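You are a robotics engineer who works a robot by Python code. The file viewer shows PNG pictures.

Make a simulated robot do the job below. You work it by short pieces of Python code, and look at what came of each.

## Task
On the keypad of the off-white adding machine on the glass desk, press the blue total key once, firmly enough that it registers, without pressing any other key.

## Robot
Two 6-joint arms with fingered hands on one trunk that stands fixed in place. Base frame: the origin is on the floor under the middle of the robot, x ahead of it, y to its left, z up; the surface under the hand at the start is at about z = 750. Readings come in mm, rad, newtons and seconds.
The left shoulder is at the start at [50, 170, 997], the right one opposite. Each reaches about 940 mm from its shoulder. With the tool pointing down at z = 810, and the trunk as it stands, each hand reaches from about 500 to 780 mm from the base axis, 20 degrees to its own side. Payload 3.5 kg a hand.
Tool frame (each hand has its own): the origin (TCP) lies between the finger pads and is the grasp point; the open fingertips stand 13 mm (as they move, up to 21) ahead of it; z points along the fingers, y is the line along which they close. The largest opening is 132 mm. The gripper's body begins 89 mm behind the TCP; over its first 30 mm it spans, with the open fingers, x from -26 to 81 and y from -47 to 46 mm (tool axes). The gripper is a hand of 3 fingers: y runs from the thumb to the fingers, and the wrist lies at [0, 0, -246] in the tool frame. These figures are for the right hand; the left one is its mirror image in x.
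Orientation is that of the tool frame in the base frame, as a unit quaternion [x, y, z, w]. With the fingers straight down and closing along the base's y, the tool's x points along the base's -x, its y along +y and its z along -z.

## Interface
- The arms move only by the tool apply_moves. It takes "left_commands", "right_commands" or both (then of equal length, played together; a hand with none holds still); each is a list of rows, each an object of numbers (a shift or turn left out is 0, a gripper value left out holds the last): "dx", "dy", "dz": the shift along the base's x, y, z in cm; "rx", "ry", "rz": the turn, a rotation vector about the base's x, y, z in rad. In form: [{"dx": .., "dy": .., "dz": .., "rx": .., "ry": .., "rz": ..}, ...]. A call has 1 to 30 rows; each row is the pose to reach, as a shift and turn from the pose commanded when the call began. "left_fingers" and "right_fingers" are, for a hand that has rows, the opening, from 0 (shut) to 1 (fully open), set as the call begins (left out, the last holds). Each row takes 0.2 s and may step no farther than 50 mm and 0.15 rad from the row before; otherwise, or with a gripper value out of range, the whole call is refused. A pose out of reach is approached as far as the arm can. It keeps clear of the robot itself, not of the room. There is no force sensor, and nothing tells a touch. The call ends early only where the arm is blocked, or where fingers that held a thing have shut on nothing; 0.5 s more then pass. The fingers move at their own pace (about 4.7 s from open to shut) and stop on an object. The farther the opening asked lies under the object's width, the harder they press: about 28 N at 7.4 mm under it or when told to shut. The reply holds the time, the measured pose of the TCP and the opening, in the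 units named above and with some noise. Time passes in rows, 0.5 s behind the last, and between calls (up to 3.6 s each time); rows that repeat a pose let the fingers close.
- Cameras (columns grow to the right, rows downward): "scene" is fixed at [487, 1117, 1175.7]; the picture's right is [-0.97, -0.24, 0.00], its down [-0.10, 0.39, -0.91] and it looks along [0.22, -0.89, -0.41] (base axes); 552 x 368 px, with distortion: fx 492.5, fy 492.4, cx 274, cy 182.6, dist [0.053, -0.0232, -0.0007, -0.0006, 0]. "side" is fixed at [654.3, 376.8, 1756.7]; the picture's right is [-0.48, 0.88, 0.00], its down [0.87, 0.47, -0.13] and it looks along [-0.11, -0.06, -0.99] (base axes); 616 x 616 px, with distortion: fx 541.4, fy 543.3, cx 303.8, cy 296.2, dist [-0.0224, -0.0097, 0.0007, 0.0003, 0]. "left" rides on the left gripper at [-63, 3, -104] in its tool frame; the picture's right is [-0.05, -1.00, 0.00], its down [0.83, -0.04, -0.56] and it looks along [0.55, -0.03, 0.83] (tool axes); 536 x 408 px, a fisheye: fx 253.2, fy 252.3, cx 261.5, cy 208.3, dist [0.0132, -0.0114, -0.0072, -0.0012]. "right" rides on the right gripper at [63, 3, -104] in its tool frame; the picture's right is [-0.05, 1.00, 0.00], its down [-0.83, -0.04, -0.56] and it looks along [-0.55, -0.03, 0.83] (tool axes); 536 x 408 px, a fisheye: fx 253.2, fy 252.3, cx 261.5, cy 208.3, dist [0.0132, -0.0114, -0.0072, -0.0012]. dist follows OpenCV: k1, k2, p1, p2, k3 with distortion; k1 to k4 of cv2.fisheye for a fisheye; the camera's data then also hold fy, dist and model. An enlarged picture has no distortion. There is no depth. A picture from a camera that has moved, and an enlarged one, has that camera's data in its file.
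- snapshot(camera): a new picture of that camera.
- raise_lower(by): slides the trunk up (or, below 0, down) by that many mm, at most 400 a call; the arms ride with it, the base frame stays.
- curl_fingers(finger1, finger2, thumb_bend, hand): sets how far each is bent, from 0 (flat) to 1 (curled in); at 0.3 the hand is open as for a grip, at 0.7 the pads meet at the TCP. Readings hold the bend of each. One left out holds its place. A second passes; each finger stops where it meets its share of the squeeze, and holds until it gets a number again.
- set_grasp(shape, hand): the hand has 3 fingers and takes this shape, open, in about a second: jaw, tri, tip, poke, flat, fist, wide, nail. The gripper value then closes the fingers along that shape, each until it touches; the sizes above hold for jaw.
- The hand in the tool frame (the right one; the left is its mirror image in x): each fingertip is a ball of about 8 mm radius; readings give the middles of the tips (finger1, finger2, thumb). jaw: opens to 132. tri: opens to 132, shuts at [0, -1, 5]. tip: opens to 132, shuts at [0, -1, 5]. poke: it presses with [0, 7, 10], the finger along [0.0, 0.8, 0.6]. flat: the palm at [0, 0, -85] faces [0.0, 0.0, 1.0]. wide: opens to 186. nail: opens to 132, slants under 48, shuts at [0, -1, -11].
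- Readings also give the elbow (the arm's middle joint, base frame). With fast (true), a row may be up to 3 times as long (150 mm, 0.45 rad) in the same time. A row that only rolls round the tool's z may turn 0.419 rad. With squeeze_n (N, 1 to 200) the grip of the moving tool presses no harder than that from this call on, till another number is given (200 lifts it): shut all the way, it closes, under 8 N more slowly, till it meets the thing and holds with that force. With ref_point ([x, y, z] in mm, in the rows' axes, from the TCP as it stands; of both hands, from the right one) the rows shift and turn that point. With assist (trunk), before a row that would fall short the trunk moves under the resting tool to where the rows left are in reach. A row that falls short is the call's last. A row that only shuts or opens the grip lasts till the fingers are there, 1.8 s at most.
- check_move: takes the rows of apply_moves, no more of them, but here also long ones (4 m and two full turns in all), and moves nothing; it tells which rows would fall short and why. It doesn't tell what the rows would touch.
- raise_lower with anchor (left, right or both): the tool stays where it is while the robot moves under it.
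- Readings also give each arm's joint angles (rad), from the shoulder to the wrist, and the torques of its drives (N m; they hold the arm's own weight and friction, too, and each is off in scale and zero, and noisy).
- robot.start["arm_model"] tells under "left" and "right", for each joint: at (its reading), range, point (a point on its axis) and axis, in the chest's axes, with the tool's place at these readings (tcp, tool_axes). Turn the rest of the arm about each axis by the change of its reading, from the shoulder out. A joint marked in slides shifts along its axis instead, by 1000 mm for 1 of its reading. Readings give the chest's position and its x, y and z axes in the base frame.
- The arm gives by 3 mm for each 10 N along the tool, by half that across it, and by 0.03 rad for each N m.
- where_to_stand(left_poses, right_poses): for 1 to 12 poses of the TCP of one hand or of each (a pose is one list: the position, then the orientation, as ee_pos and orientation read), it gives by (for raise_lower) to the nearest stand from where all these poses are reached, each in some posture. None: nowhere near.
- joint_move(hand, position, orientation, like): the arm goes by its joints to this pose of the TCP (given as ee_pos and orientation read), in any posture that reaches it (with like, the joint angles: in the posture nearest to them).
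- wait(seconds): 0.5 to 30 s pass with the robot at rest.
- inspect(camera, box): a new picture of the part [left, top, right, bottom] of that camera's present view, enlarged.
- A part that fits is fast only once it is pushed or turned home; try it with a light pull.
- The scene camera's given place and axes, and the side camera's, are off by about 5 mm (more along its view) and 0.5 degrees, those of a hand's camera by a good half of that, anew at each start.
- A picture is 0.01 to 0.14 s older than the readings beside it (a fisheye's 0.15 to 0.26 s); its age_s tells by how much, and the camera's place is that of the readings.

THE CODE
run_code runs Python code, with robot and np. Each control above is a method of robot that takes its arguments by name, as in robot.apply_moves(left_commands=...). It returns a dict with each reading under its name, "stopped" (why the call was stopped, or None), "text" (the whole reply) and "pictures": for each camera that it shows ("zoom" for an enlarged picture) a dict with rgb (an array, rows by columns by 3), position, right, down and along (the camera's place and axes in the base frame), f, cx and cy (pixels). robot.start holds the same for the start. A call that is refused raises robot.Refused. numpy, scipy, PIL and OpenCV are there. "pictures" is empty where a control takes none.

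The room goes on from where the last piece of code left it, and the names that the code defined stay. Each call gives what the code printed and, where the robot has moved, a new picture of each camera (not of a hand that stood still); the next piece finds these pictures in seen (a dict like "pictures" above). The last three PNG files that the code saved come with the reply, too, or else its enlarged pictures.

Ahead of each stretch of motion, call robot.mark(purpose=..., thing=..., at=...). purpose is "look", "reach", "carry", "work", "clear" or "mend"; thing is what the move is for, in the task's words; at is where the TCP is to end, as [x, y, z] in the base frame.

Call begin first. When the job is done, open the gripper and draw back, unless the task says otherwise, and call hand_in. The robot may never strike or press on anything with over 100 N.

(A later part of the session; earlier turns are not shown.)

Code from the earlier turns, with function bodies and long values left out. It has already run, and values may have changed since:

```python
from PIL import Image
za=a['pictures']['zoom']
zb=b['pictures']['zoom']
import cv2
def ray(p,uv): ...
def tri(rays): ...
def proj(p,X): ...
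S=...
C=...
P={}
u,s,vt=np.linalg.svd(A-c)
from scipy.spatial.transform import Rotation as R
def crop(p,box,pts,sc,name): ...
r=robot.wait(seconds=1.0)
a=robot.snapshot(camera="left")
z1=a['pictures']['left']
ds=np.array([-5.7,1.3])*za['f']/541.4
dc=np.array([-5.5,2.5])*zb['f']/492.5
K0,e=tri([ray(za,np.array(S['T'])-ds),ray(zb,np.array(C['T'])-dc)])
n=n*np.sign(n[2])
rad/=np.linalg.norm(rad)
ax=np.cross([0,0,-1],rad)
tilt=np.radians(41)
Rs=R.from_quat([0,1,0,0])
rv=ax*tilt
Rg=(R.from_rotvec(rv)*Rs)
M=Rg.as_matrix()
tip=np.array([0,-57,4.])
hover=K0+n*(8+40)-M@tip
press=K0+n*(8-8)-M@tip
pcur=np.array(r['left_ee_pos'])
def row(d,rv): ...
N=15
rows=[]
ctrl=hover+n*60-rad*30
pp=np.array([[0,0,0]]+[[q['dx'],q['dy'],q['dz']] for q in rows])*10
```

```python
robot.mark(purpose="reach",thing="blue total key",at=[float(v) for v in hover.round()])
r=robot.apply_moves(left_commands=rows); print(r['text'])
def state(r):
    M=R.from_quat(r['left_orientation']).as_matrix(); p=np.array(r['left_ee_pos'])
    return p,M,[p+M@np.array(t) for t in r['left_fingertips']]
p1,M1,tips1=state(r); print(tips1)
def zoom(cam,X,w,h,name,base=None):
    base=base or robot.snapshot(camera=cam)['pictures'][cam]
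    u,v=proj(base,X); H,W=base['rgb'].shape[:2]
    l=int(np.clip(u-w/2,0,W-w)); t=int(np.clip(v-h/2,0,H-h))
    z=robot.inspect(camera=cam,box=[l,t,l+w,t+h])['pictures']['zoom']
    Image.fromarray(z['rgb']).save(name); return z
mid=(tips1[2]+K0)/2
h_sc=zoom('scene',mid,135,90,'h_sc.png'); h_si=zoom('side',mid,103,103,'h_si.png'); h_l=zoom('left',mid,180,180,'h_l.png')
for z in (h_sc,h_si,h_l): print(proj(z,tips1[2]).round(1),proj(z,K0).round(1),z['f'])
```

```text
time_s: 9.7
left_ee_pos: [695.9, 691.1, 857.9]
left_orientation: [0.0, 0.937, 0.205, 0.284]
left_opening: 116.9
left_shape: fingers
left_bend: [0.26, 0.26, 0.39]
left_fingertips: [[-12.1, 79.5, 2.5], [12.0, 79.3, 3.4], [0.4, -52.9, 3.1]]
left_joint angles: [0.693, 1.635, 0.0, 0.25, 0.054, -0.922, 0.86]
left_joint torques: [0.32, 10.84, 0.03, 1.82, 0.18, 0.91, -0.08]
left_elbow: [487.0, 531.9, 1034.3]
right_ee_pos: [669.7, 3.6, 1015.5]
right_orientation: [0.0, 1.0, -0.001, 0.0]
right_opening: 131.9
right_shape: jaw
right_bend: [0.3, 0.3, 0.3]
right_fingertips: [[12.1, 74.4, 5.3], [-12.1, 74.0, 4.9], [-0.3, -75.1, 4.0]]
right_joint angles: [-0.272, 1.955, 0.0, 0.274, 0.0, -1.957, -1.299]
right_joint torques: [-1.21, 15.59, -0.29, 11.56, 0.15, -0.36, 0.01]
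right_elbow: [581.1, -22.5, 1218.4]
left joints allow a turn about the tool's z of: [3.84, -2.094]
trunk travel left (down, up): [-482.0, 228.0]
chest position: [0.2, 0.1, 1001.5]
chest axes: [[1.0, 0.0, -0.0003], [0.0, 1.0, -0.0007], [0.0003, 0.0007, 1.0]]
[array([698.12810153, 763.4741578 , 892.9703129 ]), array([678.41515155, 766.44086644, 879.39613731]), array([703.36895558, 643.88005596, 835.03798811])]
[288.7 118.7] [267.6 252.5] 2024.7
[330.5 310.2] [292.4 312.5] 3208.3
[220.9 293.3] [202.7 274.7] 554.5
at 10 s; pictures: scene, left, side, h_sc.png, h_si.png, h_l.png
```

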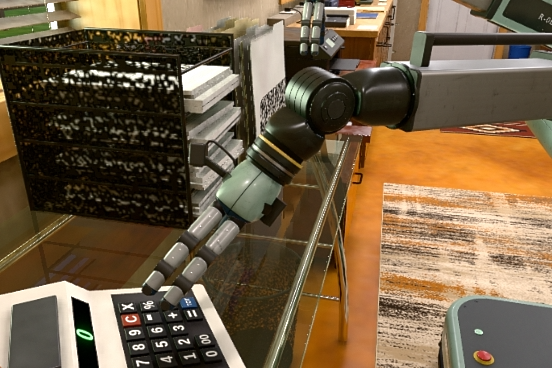

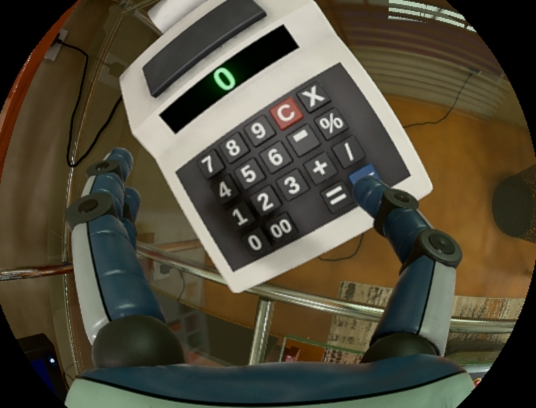

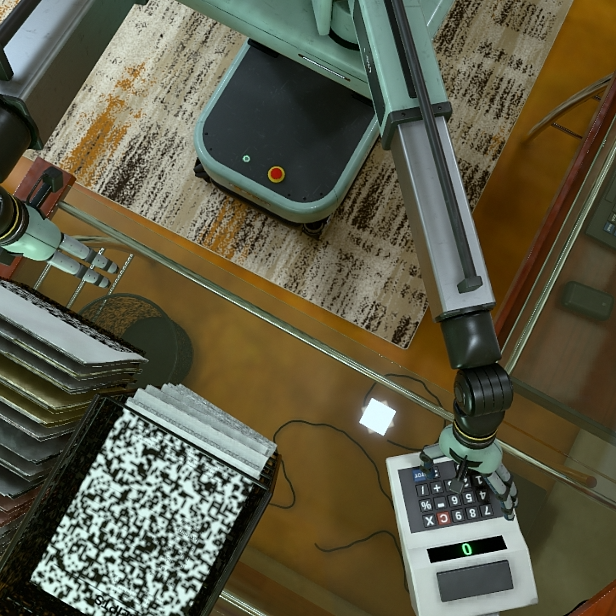

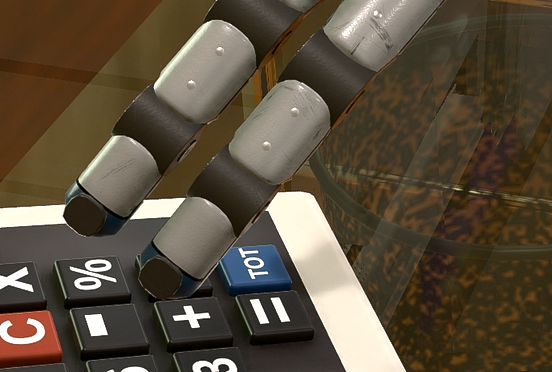

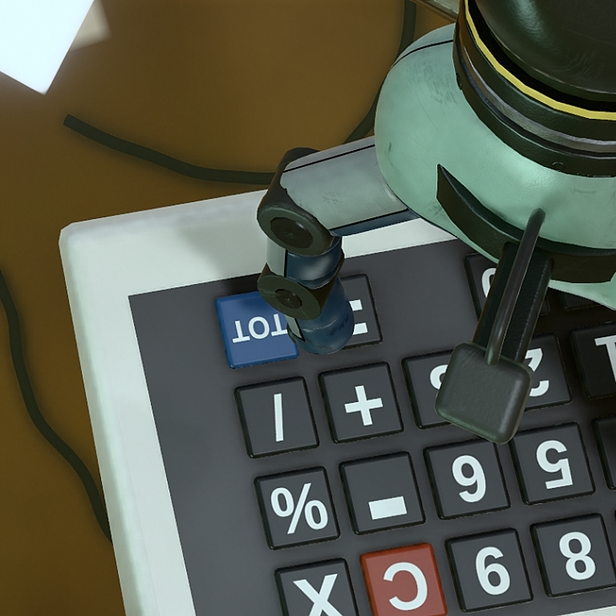

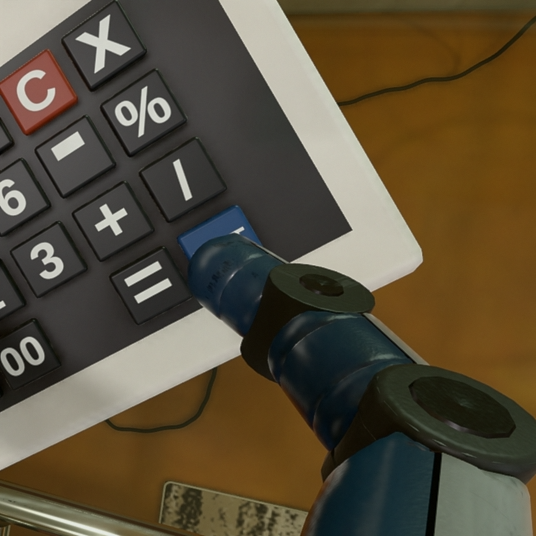

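```python
for t in tips1: print(proj(h_sc,t).round(1))
f_si=zoom('side',(tips1[0]+tips1[1])/2,103,103,'f_si.png')
f_l=zoom('left',(tips1[0]+tips1[1])/2,120,120,'f_l.png')
k_l=robot.inspect(camera='left',box=[180,60,400,280])['pictures']['zoom']; Image.fromarray(k_l['rgb']).save('k_l.png')
for t in tips1: print(proj(f_si,t).round(1),proj(f_l,t).round(1))
print(f_l['f'],k_l['f'])
```

```text
[ 99.3 191.2]
[176.3 258.8]
[288.7 118.7]
[295.7 345.4] [303.9 222.1]
[318.5 269.4] [351.9 343.9]
[-173.3   94.9] [1094.2  321.6]
705.3 495.1
at 10 s; pictures: f_si.png, f_l.png, k_l.png
```

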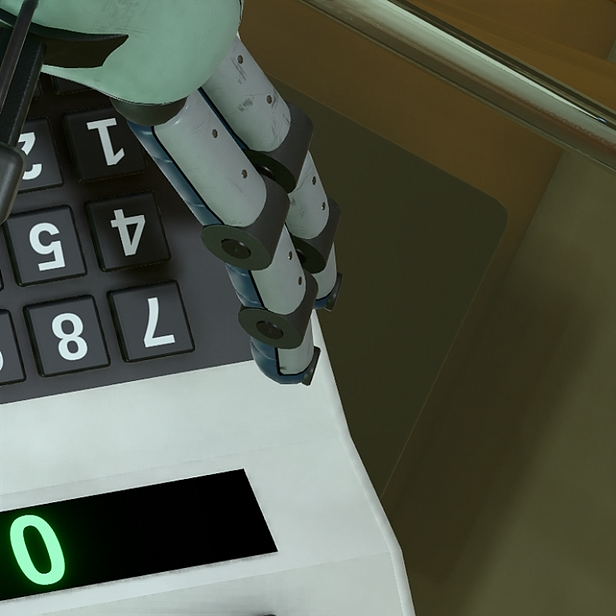

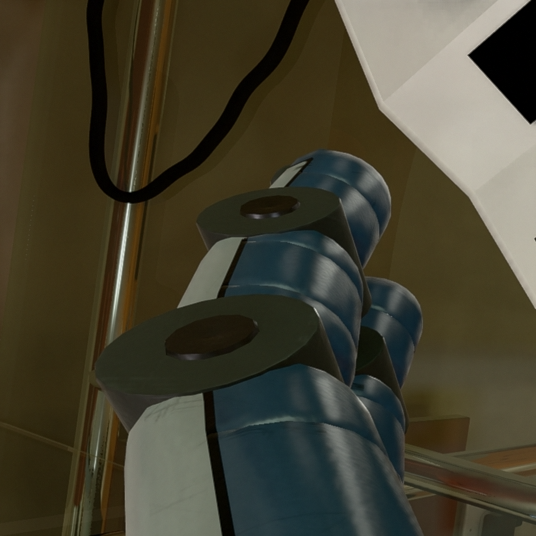

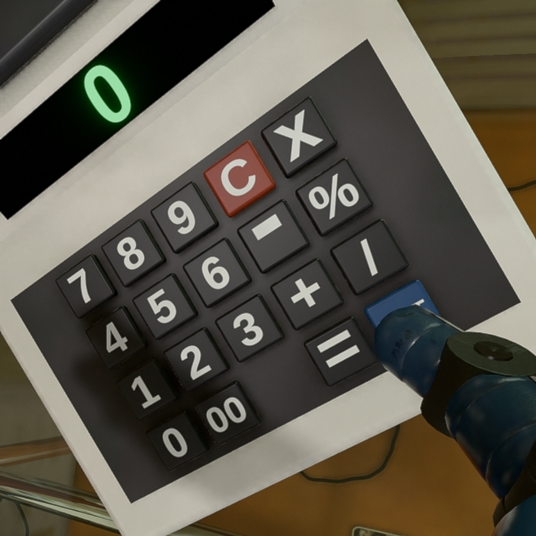

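```python
from scipy.optimize import least_squares
G={'T':(0,0),'=':(1,0),'00':(3,0),'0':(4,0),'/':(0,1),'+':(1,1),'3':(2,1),'2':(3,1),'1':(4,1),'%':(0,2),'-':(1,2),'6':(2,2),'5':(3,2),'4':(4,2),'X':(0,3),'C':(1,3),'9':(2,3),'8':(3,3),'7':(4,3)}
L={'X':(299,137),'C':(239,178),'9':(182,218),'8':(131,253),'7':(82,287),'%':(334,196),'6':(215,272),'5':(162,306),'4':(115,338),'/':(369,257),'+':(306,292),'3':(248,328),'2':(195,361),'1':(145,391),'=':(338,351),'00':(226,414),'0':(175,442)}
e1=P['0']-P['T'];e1/=np.linalg.norm(e1); e2=P['X']-P['T'];e2-=e1*(e1@e2);e2/=np.linalg.norm(e2)
def cam(p,c,Mh=None):
    q=dict(p); dt=c[:3]; dr=c[3:]
    if Mh is not None: dt=Mh@dt; dr=Mh@dr
    Q=R.from_rotvec(dr).as_matrix()
    q['position']=p['position']+dt
    for k in ('right','down','along'): q[k]=Q@p[k]
    return q
def unpack(x):
    Q=R.from_rotvec(x[3:6]).as_matrix(); return x[:3],Q@e1,Q@e2,x[6],x[7:13],x[13:19],x[19:25]
keyobs=[(za,'side',None,S),(zb,'scene',None,C),(k_l,'left',M1,L)]
outl=[(f_l,'left',M1,tips1[0],[(330,150),(352,156),(372,170),(386,188),(391,207)]),
(f_l,'left',M1,tips1[1],[(380,278),(402,285),(417,300),(423,320)]),
(h_l,'left',M1,tips1[2],[(187,275),(191,258),(202,245),(216,237),(232,235)]),
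(h_si,'side',None,tips1[2],[(325,354),(343,346),(352,330),(308,349)]),
(f_si,'side',None,tips1[0],[(283,385),(267,378),(256,363)]),
(h_sc,'scene',None,tips1[0],[(65,200),(100,236),(115,231)]),
(h_sc,'scene',None,tips1[1],[(138,262),(175,299),(190,293)])]
def res(x):
    K,a,b,pitch,cs,cc,cl=unpack(x); cd={'side':cs,'scene':cc,'left':cl}; out=[]
    for p,nm,Mh,ob in keyobs:
        q=cam(p,cd[nm],Mh)
        for k,uv in ob.items(): out+=list((proj(q,K+pitch*(G[k][0]*a+G[k][1]*b))-uv)/1.5)
    for p,nm,Mh,X,pts in outl:
        q=cam(p,cd[nm],Mh)
        for uv in pts:
            o,d=ray(q,uv); out.append((np.linalg.norm(np.cross(X-o,d))-8.2)/0.5)
    out+=list(cs[:3]/6)+list(cs[3:]/0.009)+list(cc[:3]/6)+list(cc[3:]/0.009)+list(cl[:3]/3.5)+list(cl[3:]/0.005)
    return np.array(out)
x0=np.r_[K0,0,0,0,25,np.zeros(18)]
sol=least_squares(res,x0,x_scale='jac'); x=sol.x
K,a1,a2,pitch,cs,cc,cl=unpack(x); nn=np.cross(a2,a1)
cov=np.linalg.inv(sol.jac.T@sol.jac)
print('K',K.round(1),np.sqrt(np.diag(cov))[:3].round(2),'pitch',pitch,'n',nn.round(3));print(cs.round(3),cc.round(3),cl.round(3),sep='\n');print(np.sqrt(np.mean(sol.fun**2)),np.abs(sol.fun).max())
d=tips1[2]-K; print('thumb rel key: left,back,up',d@a1,d@a2,d@nn)
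def overlay(p,c,Mh,tips,name,sc=1.6):
    q=cam(p,c,Mh); im=cv2.resize(p['rgb'],None,fx=sc,fy=sc,interpolation=cv2.INTER_CUBIC).copy()
    f=lambda X: tuple(int(round(v)) for v in (proj(q,X)+0.5)*sc-0.5)
    for X in tips:
        v=X-q['position'];v/=np.linalg.norm(v);u1=np.cross(v,[1,0,0]);u1/=np.linalg.norm(u1);u2=np.cross(v,u1)
        for th in np.linspace(0,2*np.pi,30): cv2.circle(im,f(X+8.2*(np.cos(th)*u1+np.sin(th)*u2)),1,(255,255,0),-1)
    for k,g in G.items(): cv2.drawMarker(im,f(K+pitch*(g[0]*a1+g[1]*a2)),(255,0,0),cv2.MARKER_CROSS,10,1)
    cv2.polylines(im,[np.array([f(K+10*(i*a1+j*a2)) for i,j in((1,1),(1,-1),(-1,-1),(-1,1))])],True,(0,255,0),1)
    Image.fromarray(im).save(name)
overlay(h_l,cl,M1,tips1[2:],'o1.png');overlay(h_si,cs,None,tips1,'o2.png');overlay(h_sc,cc,None,tips1,'o3.png')
```

```text
K [717.1 643.8 780.9] [0.39 0.38 1.06] pitch 25.165464643402647 n [-0.164 -0.135  0.977]
[-5.394e+00 -3.750e+00  3.006e+00  4.000e-03  1.000e-03 -9.000e-03]
[ 2.054e+00  3.020e+00  5.975e+00  1.000e-03  9.000e-03 -4.000e-03]
[ 1.946e+00  2.420e+00 -5.148e+00  4.000e-03  2.000e-03  4.000e-03]
0.5557122331730204 1.5306182068410028
thumb rel key: left,back,up 8.795750275383545 0.8958327950259267 55.14534252845183
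at 10 s; pictures: o1.png, o2.png, o3.png
```

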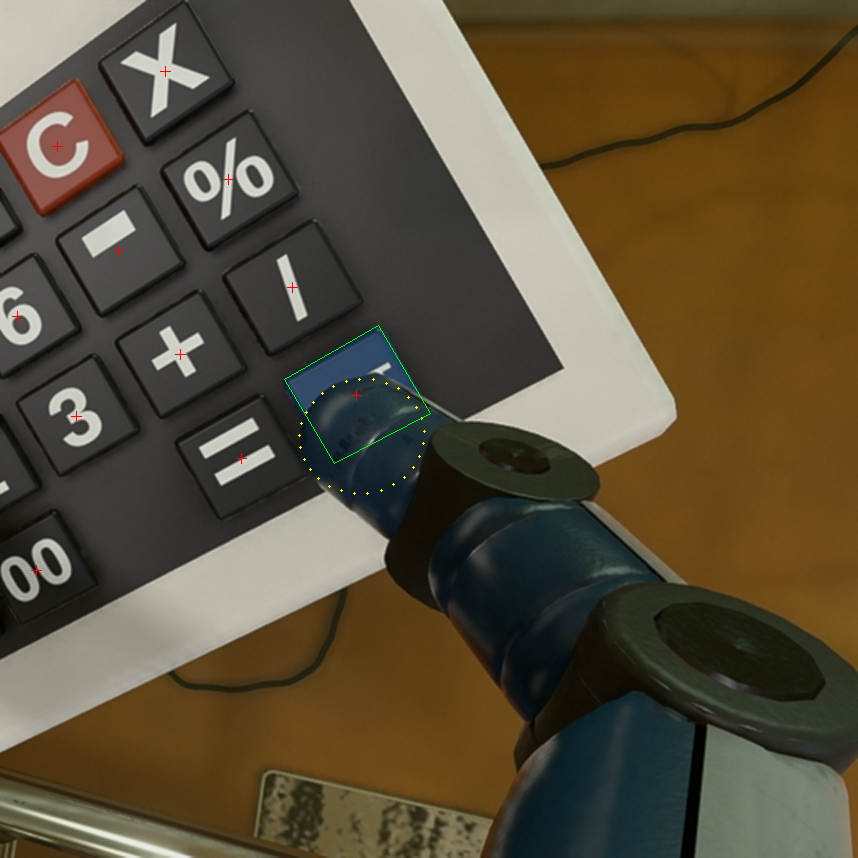

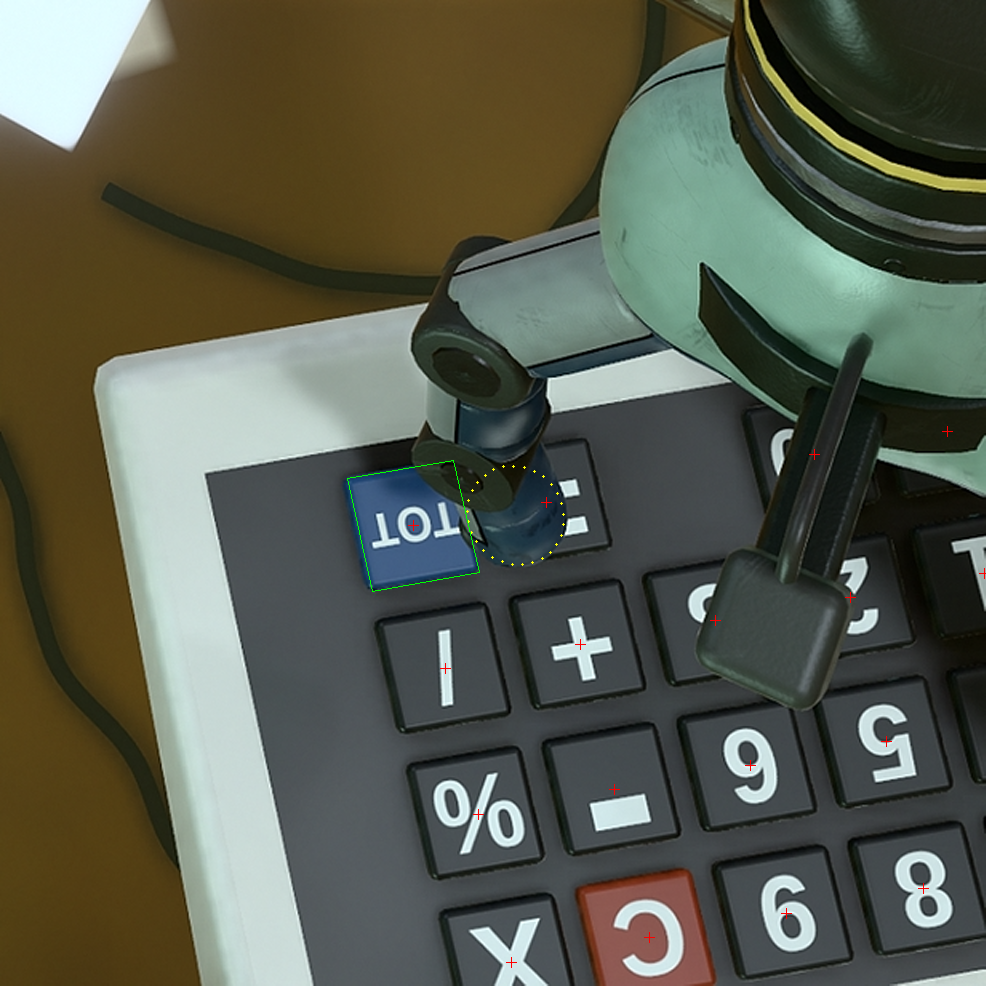

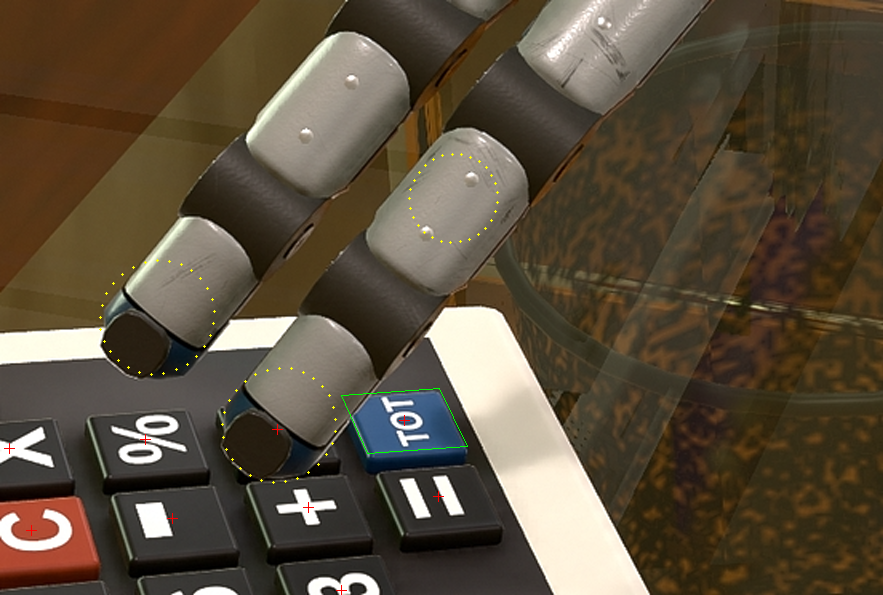

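```python
goal=K+nn*(8+7)
dl=goal-tips1[2]; dn=nn*(dl@nn); dlat=dl-dn
rows=[]
for s,sl in ((0.12,0.3),(0.38,0.7),(0.66,0.95),(0.88,1),(1,1)): rows.append(row(dn*s+dlat*sl,np.zeros(3)))
robot.mark(purpose="reach",thing="blue total key",at=[float(v) for v in (p1+dl).round()])
r=robot.apply_moves(left_commands=rows)
def show(r):
    for k in ['stopped','time_s','left_ee_pos','left_orientation','left_bend','left_fingertips','left_joint torques']: print(k,r[k])
    p,M,t=state(r)
    for X in t: d=X-K; print('tip rel key: left,back,up',np.round([d@a1,d@a2,d@nn],1))
    return p,M,t
p2,M2,tips2=show(r)
g_sc=zoom('scene',K+nn*8,96,64,'g_sc.png'); g_si=zoom('side',K,103,103,'g_si.png'); g_l=zoom('left',K,180,180,'g_l.png')
overlay(g_l,cl,M2,tips2[2:],'o1.png');overlay(g_si,cs,None,tips2,'o2.png');overlay(g_sc,cc,None,tips2,'o3.png')
```

```text
stopped None
time_s 11.2
left_ee_pos [706.4, 690.7, 820.6]
left_orientation [0.001, 0.937, 0.206, 0.283]
left_bend [0.26, 0.26, 0.39]
left_fingertips [[-12.1, 79.5, 2.5], [12.0, 79.3, 3.4], [0.4, -52.9, 3.1]]
left_joint torques [0.04, 10.94, 0.51, 0.78, 0.12, 0.92, -0.04]
tip rel key: left,back,up [99.8 80.6 58.5]
tip rel key: left,back,up [114.2  64.3  48.1]
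tip rel key: left,back,up [ 1.9  0.8 16.9]
at 11 s; pictures: scene, left, side, o1.png, o2.png, o3.png
```

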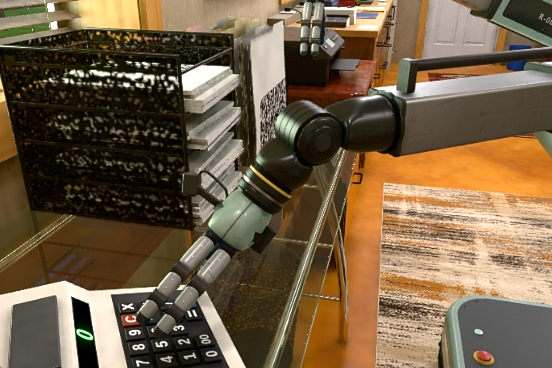

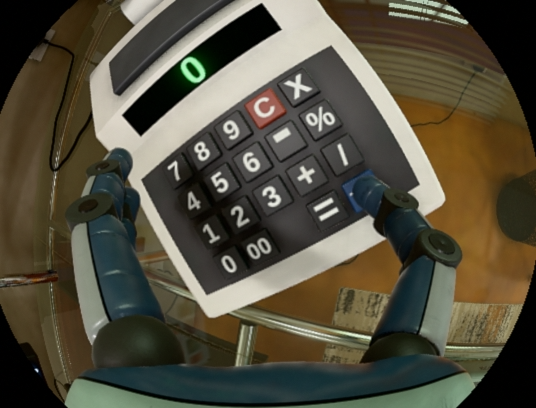

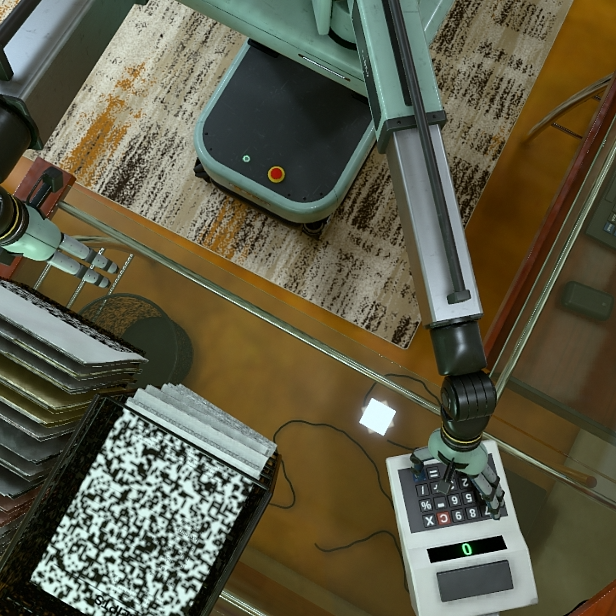

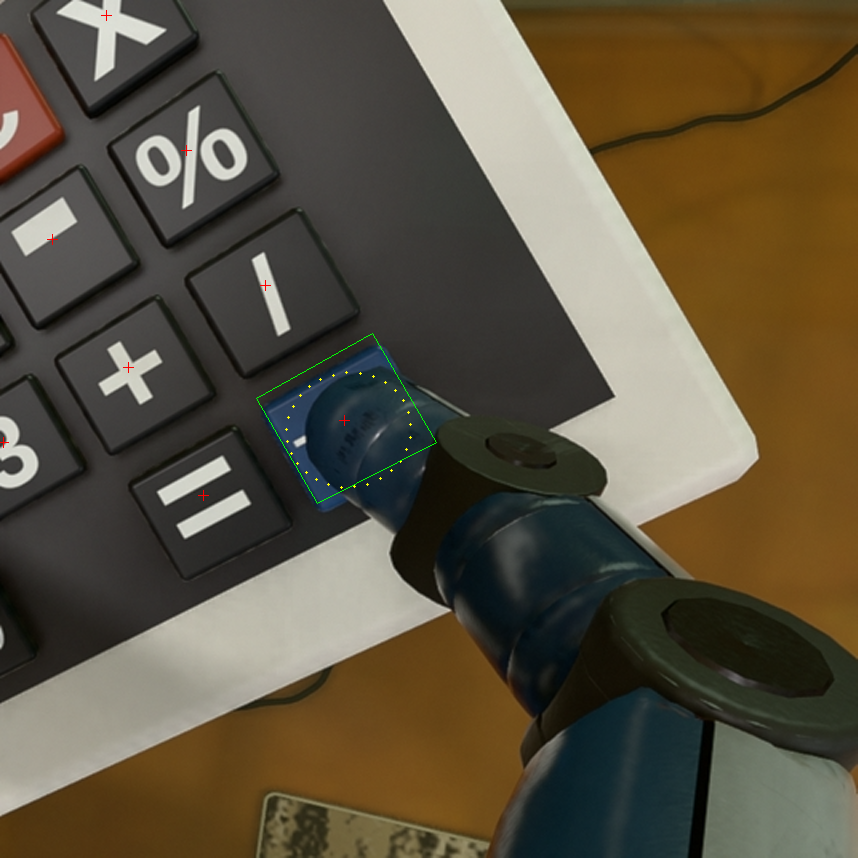

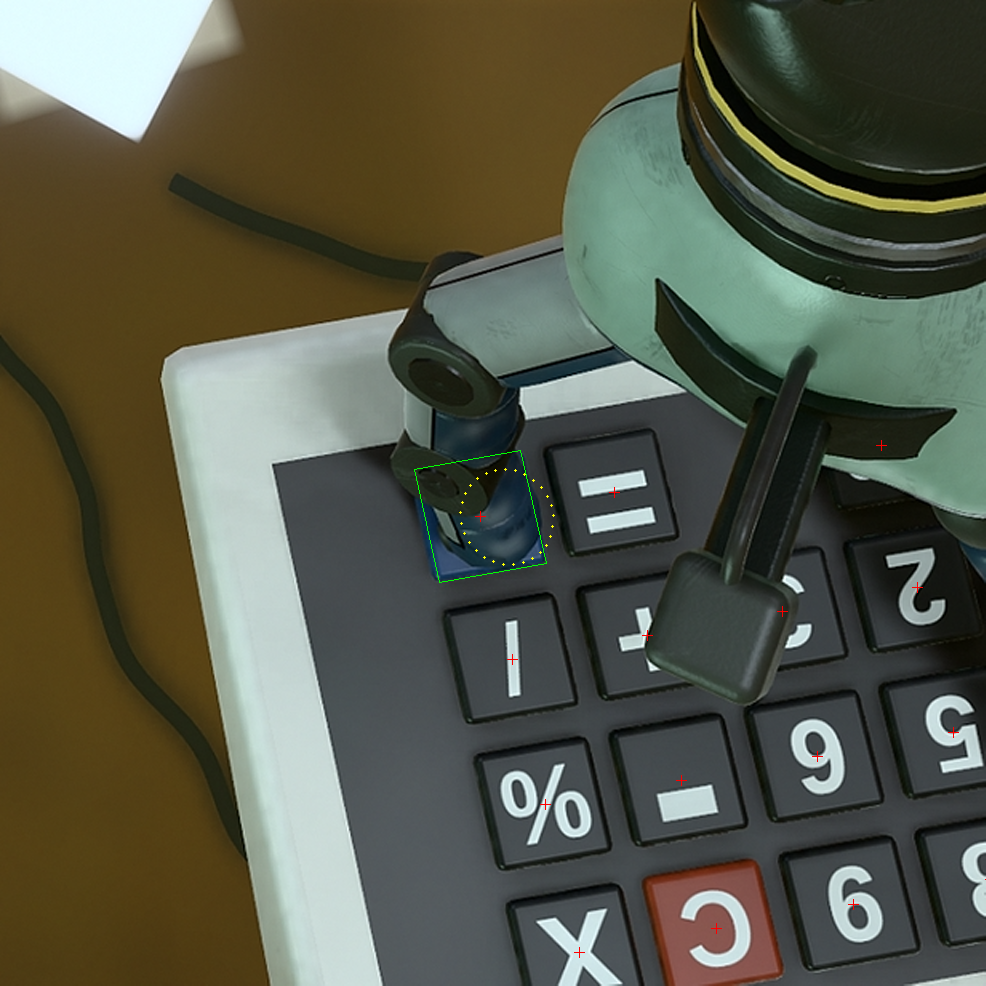

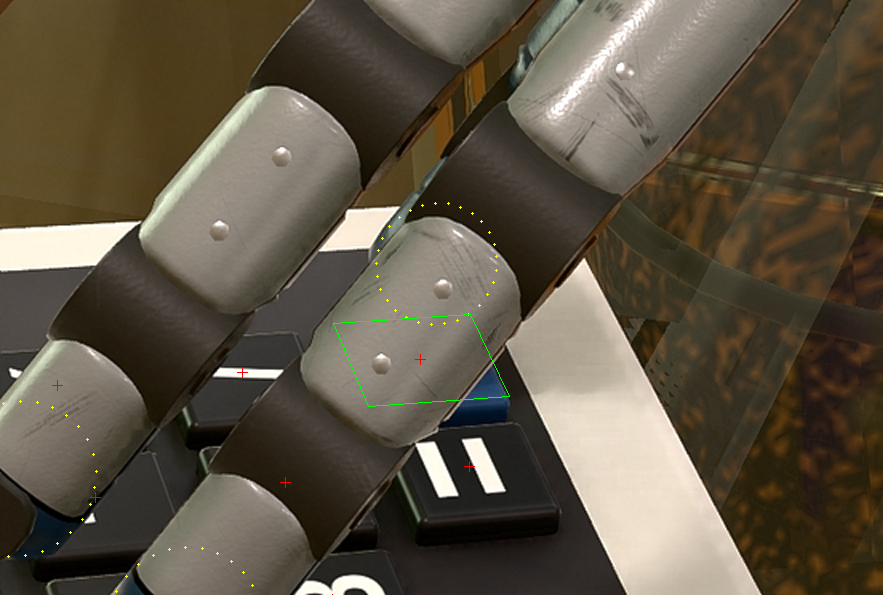

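```python
dl=-nn*15-a2*0.5
rows=[row(dl*s,np.zeros(3)) for s in (0.25,0.55,0.8,1.0)]
robot.mark(purpose="work",thing="blue total key",at=[float(v) for v in (p2+dl).round()])
r=robot.apply_moves(left_commands=rows)
p3,M3,tips3=show(r)
q_sc=zoom('scene',K+nn*8,96,64,'q_sc.png'); q_si=zoom('side',K,103,103,'q_si.png'); q_l=zoom('left',K,120,120,'q_l.png')
overlay(q_l,cl,M3,tips3[2:],'o1.png');overlay(q_si,cs,None,tips3,'o2.png');overlay(q_sc,cc,None,tips3,'o3.png')
```

```text
stopped None
time_s 12.6
left_ee_pos [708.0, 689.7, 808.1]
left_orientation [-0.001, 0.937, 0.202, 0.286]
left_bend [0.26, 0.26, 0.44]
left_fingertips [[-12.1, 79.5, 2.5], [12.0, 79.3, 3.4], [-0.7, -44.1, 2.1]]
left_joint torques [-0.33, 6.45, 0.3, 2.85, -0.03, -0.31, -0.19]
tip rel key: left,back,up [98.3 78.5 45.6]
tip rel key: left,back,up [112.6  62.1  35. ]
tip rel key: left,back,up [6.2 3.9 8.7]
at 13 s; pictures: scene, left, side, o1.png, o2.png, o3.png
```

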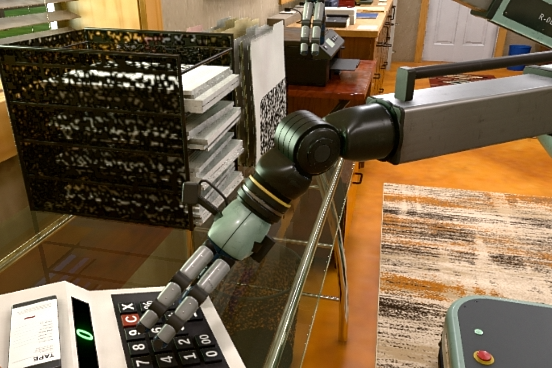

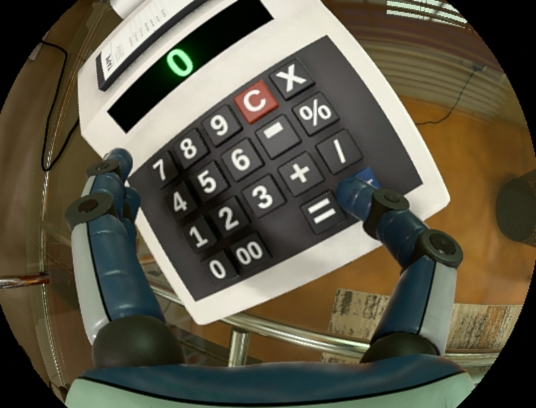

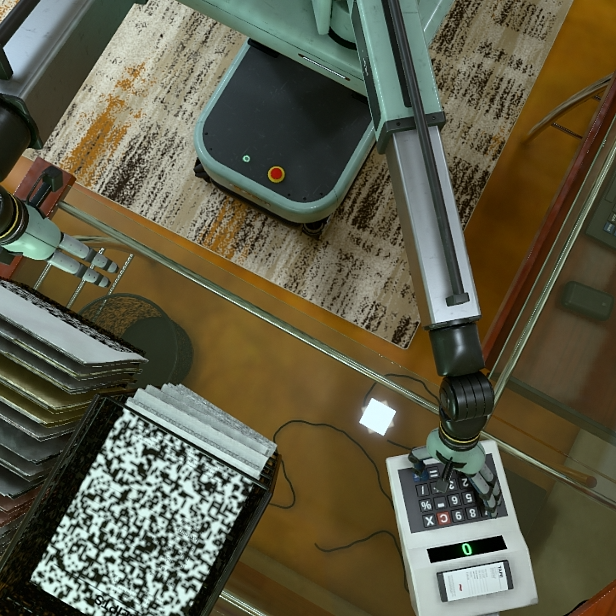

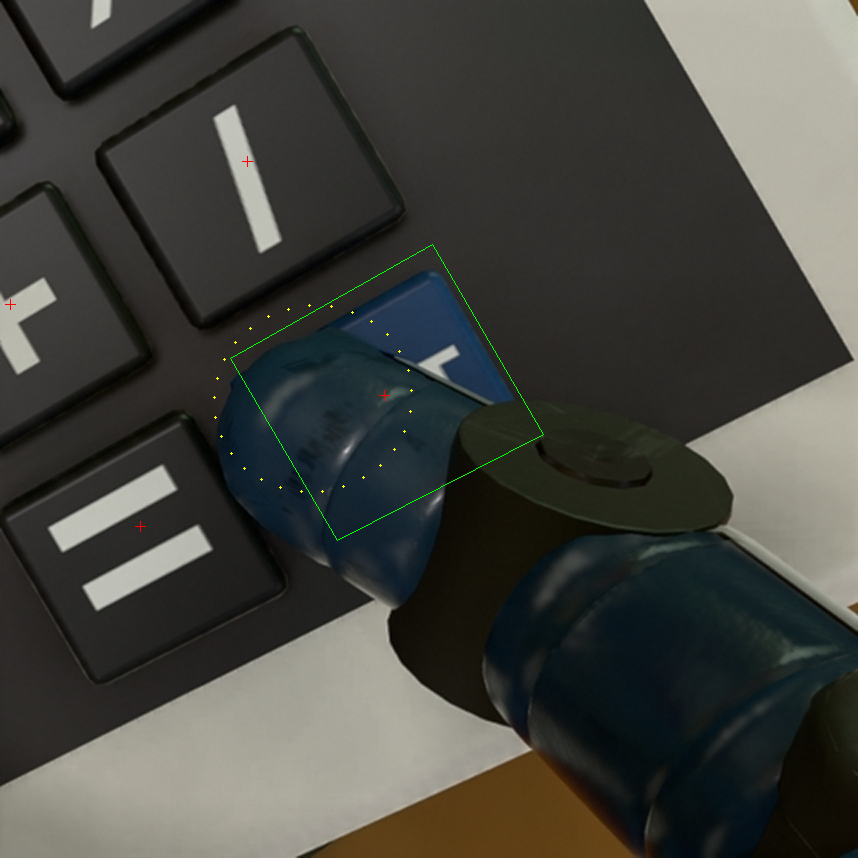

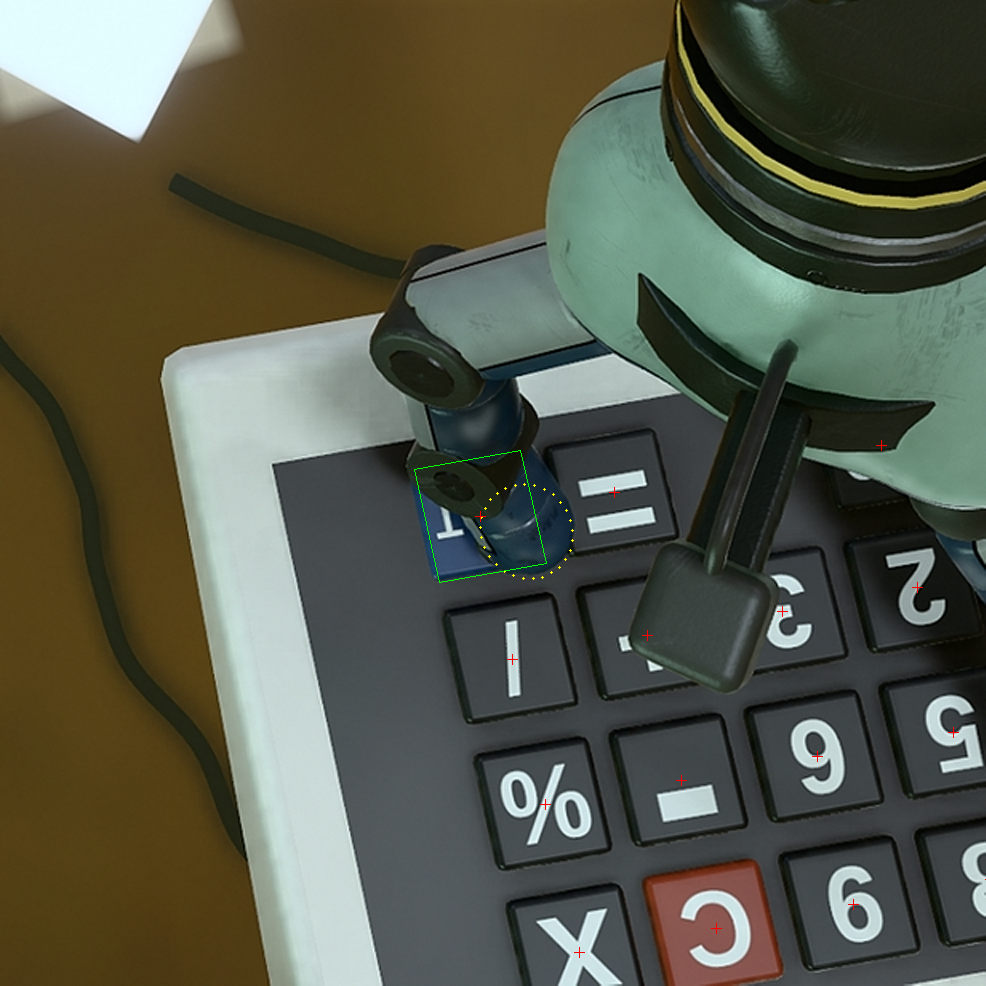

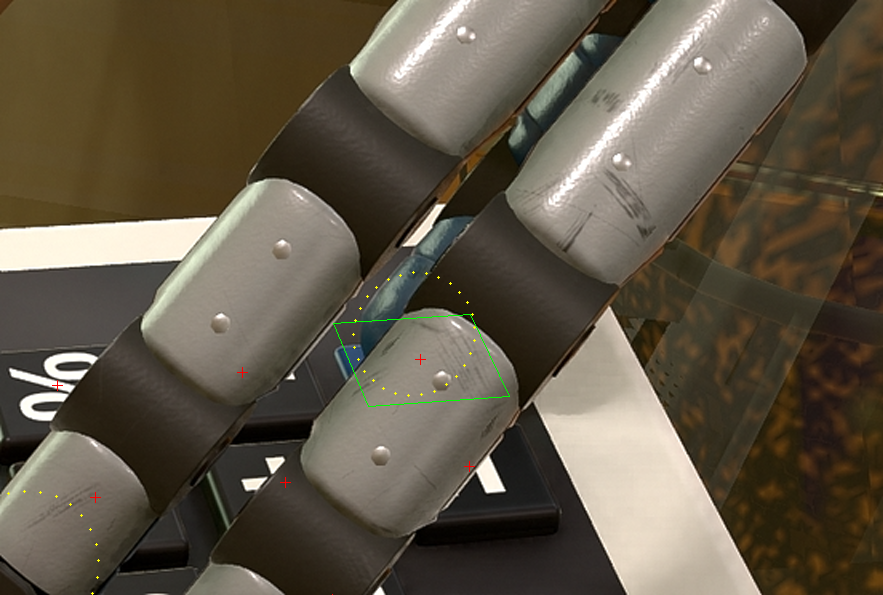

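```python
end=nn*60+np.array([0,0,55.])-rad*150
c1=nn*85
rows=[];N=9
for i in range(1,N+1):
    t=i/N; s=0.35*t+0.65*t*t*(3-2*t)
    rows.append(row(2*s*(1-s)*c1+s*s*end,np.zeros(3)))
robot.mark(purpose="clear",thing="blue total key",at=[float(v) for v in (p3+end).round()])
r=robot.apply_moves(left_commands=rows)
p4,M4,tips4=show(r); print(r['left_opening'])
e1z=robot.inspect(camera="side",box=[420,513,523,616])['pictures']['zoom']; Image.fromarray(np.rot90(e1z['rgb']).copy()).save('e1.png')
e2z=robot.inspect(camera="side",box=[340,380,570,610])['pictures']['zoom']; Image.fromarray(e2z['rgb']).save('e2.png')
e3z=robot.inspect(camera="scene",box=[0,220,240,368])['pictures']['zoom']; Image.fromarray(e3z['rgb']).save('e3.png')
```

```text
stopped None
time_s 15.0
left_ee_pos [579.0, 594.1, 917.3]
left_orientation [0.0, 0.936, 0.206, 0.284]
left_bend [0.26, 0.26, 0.39]
left_fingertips [[-12.1, 79.5, 2.5], [12.0, 79.3, 3.4], [-0.1, -52.5, 4.5]]
left_joint torques [0.26, 8.99, 0.1, 5.09, 0.08, 0.72, -0.02]
tip rel key: left,back,up [102.2 -55.2 187. ]
tip rel key: left,back,up [116.5 -71.6 176.5]
tip rel key: left,back,up [   4.1 -133.6  144.4]
117.3
at 15 s; pictures: scene, left, side, e1.png, e2.png, e3.png
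```

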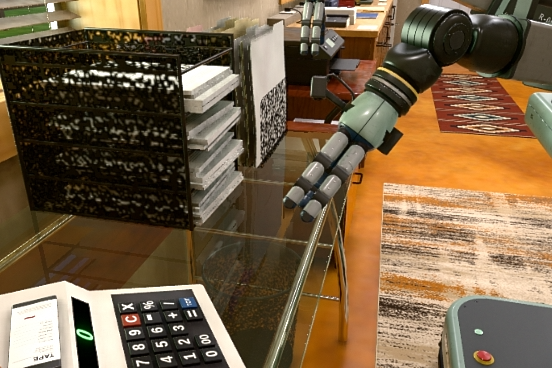

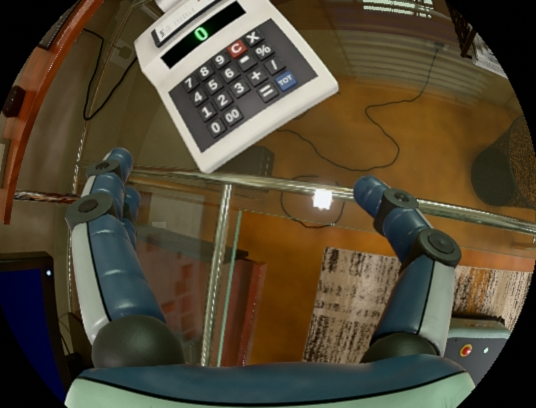

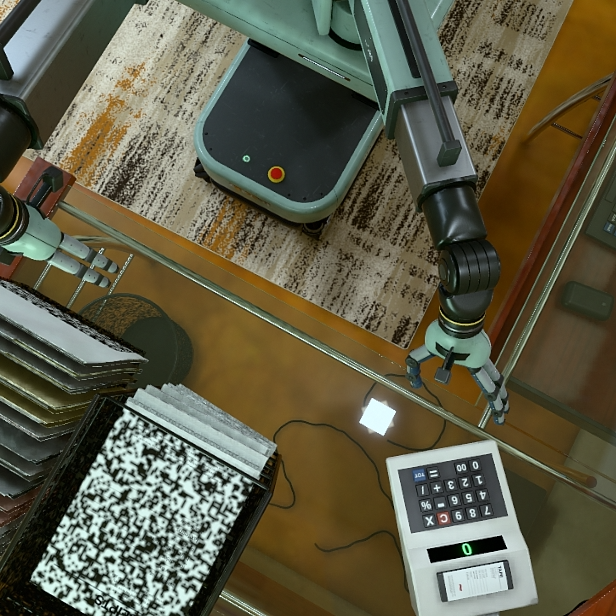

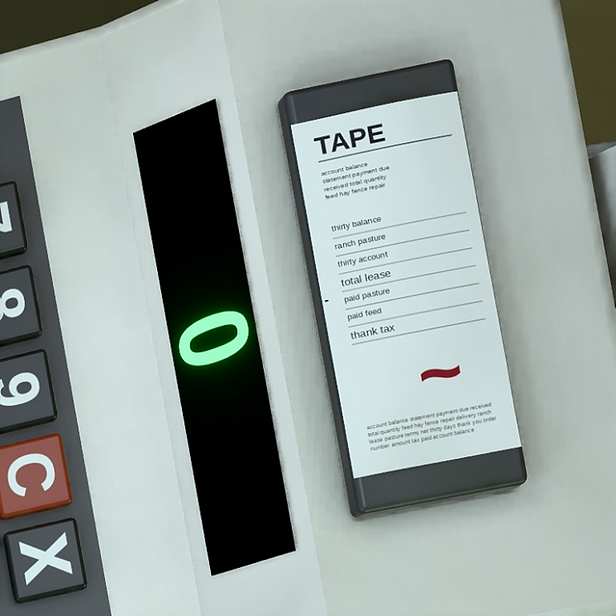

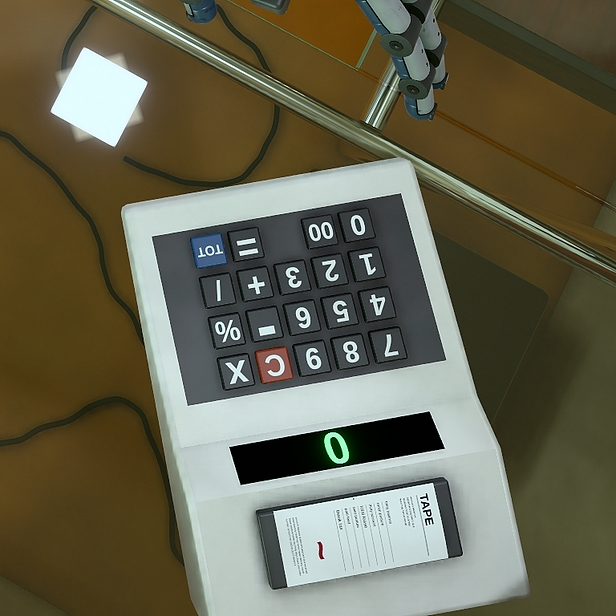

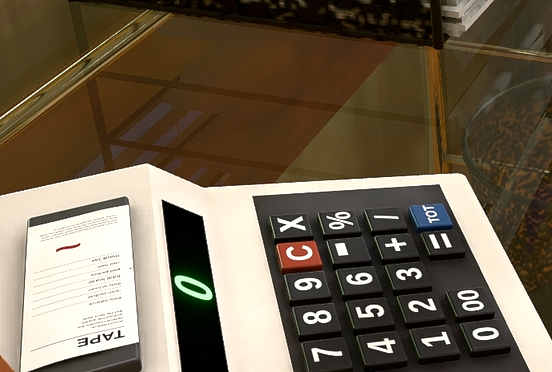

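Request:
hand_in()

```text
Handed in.
```

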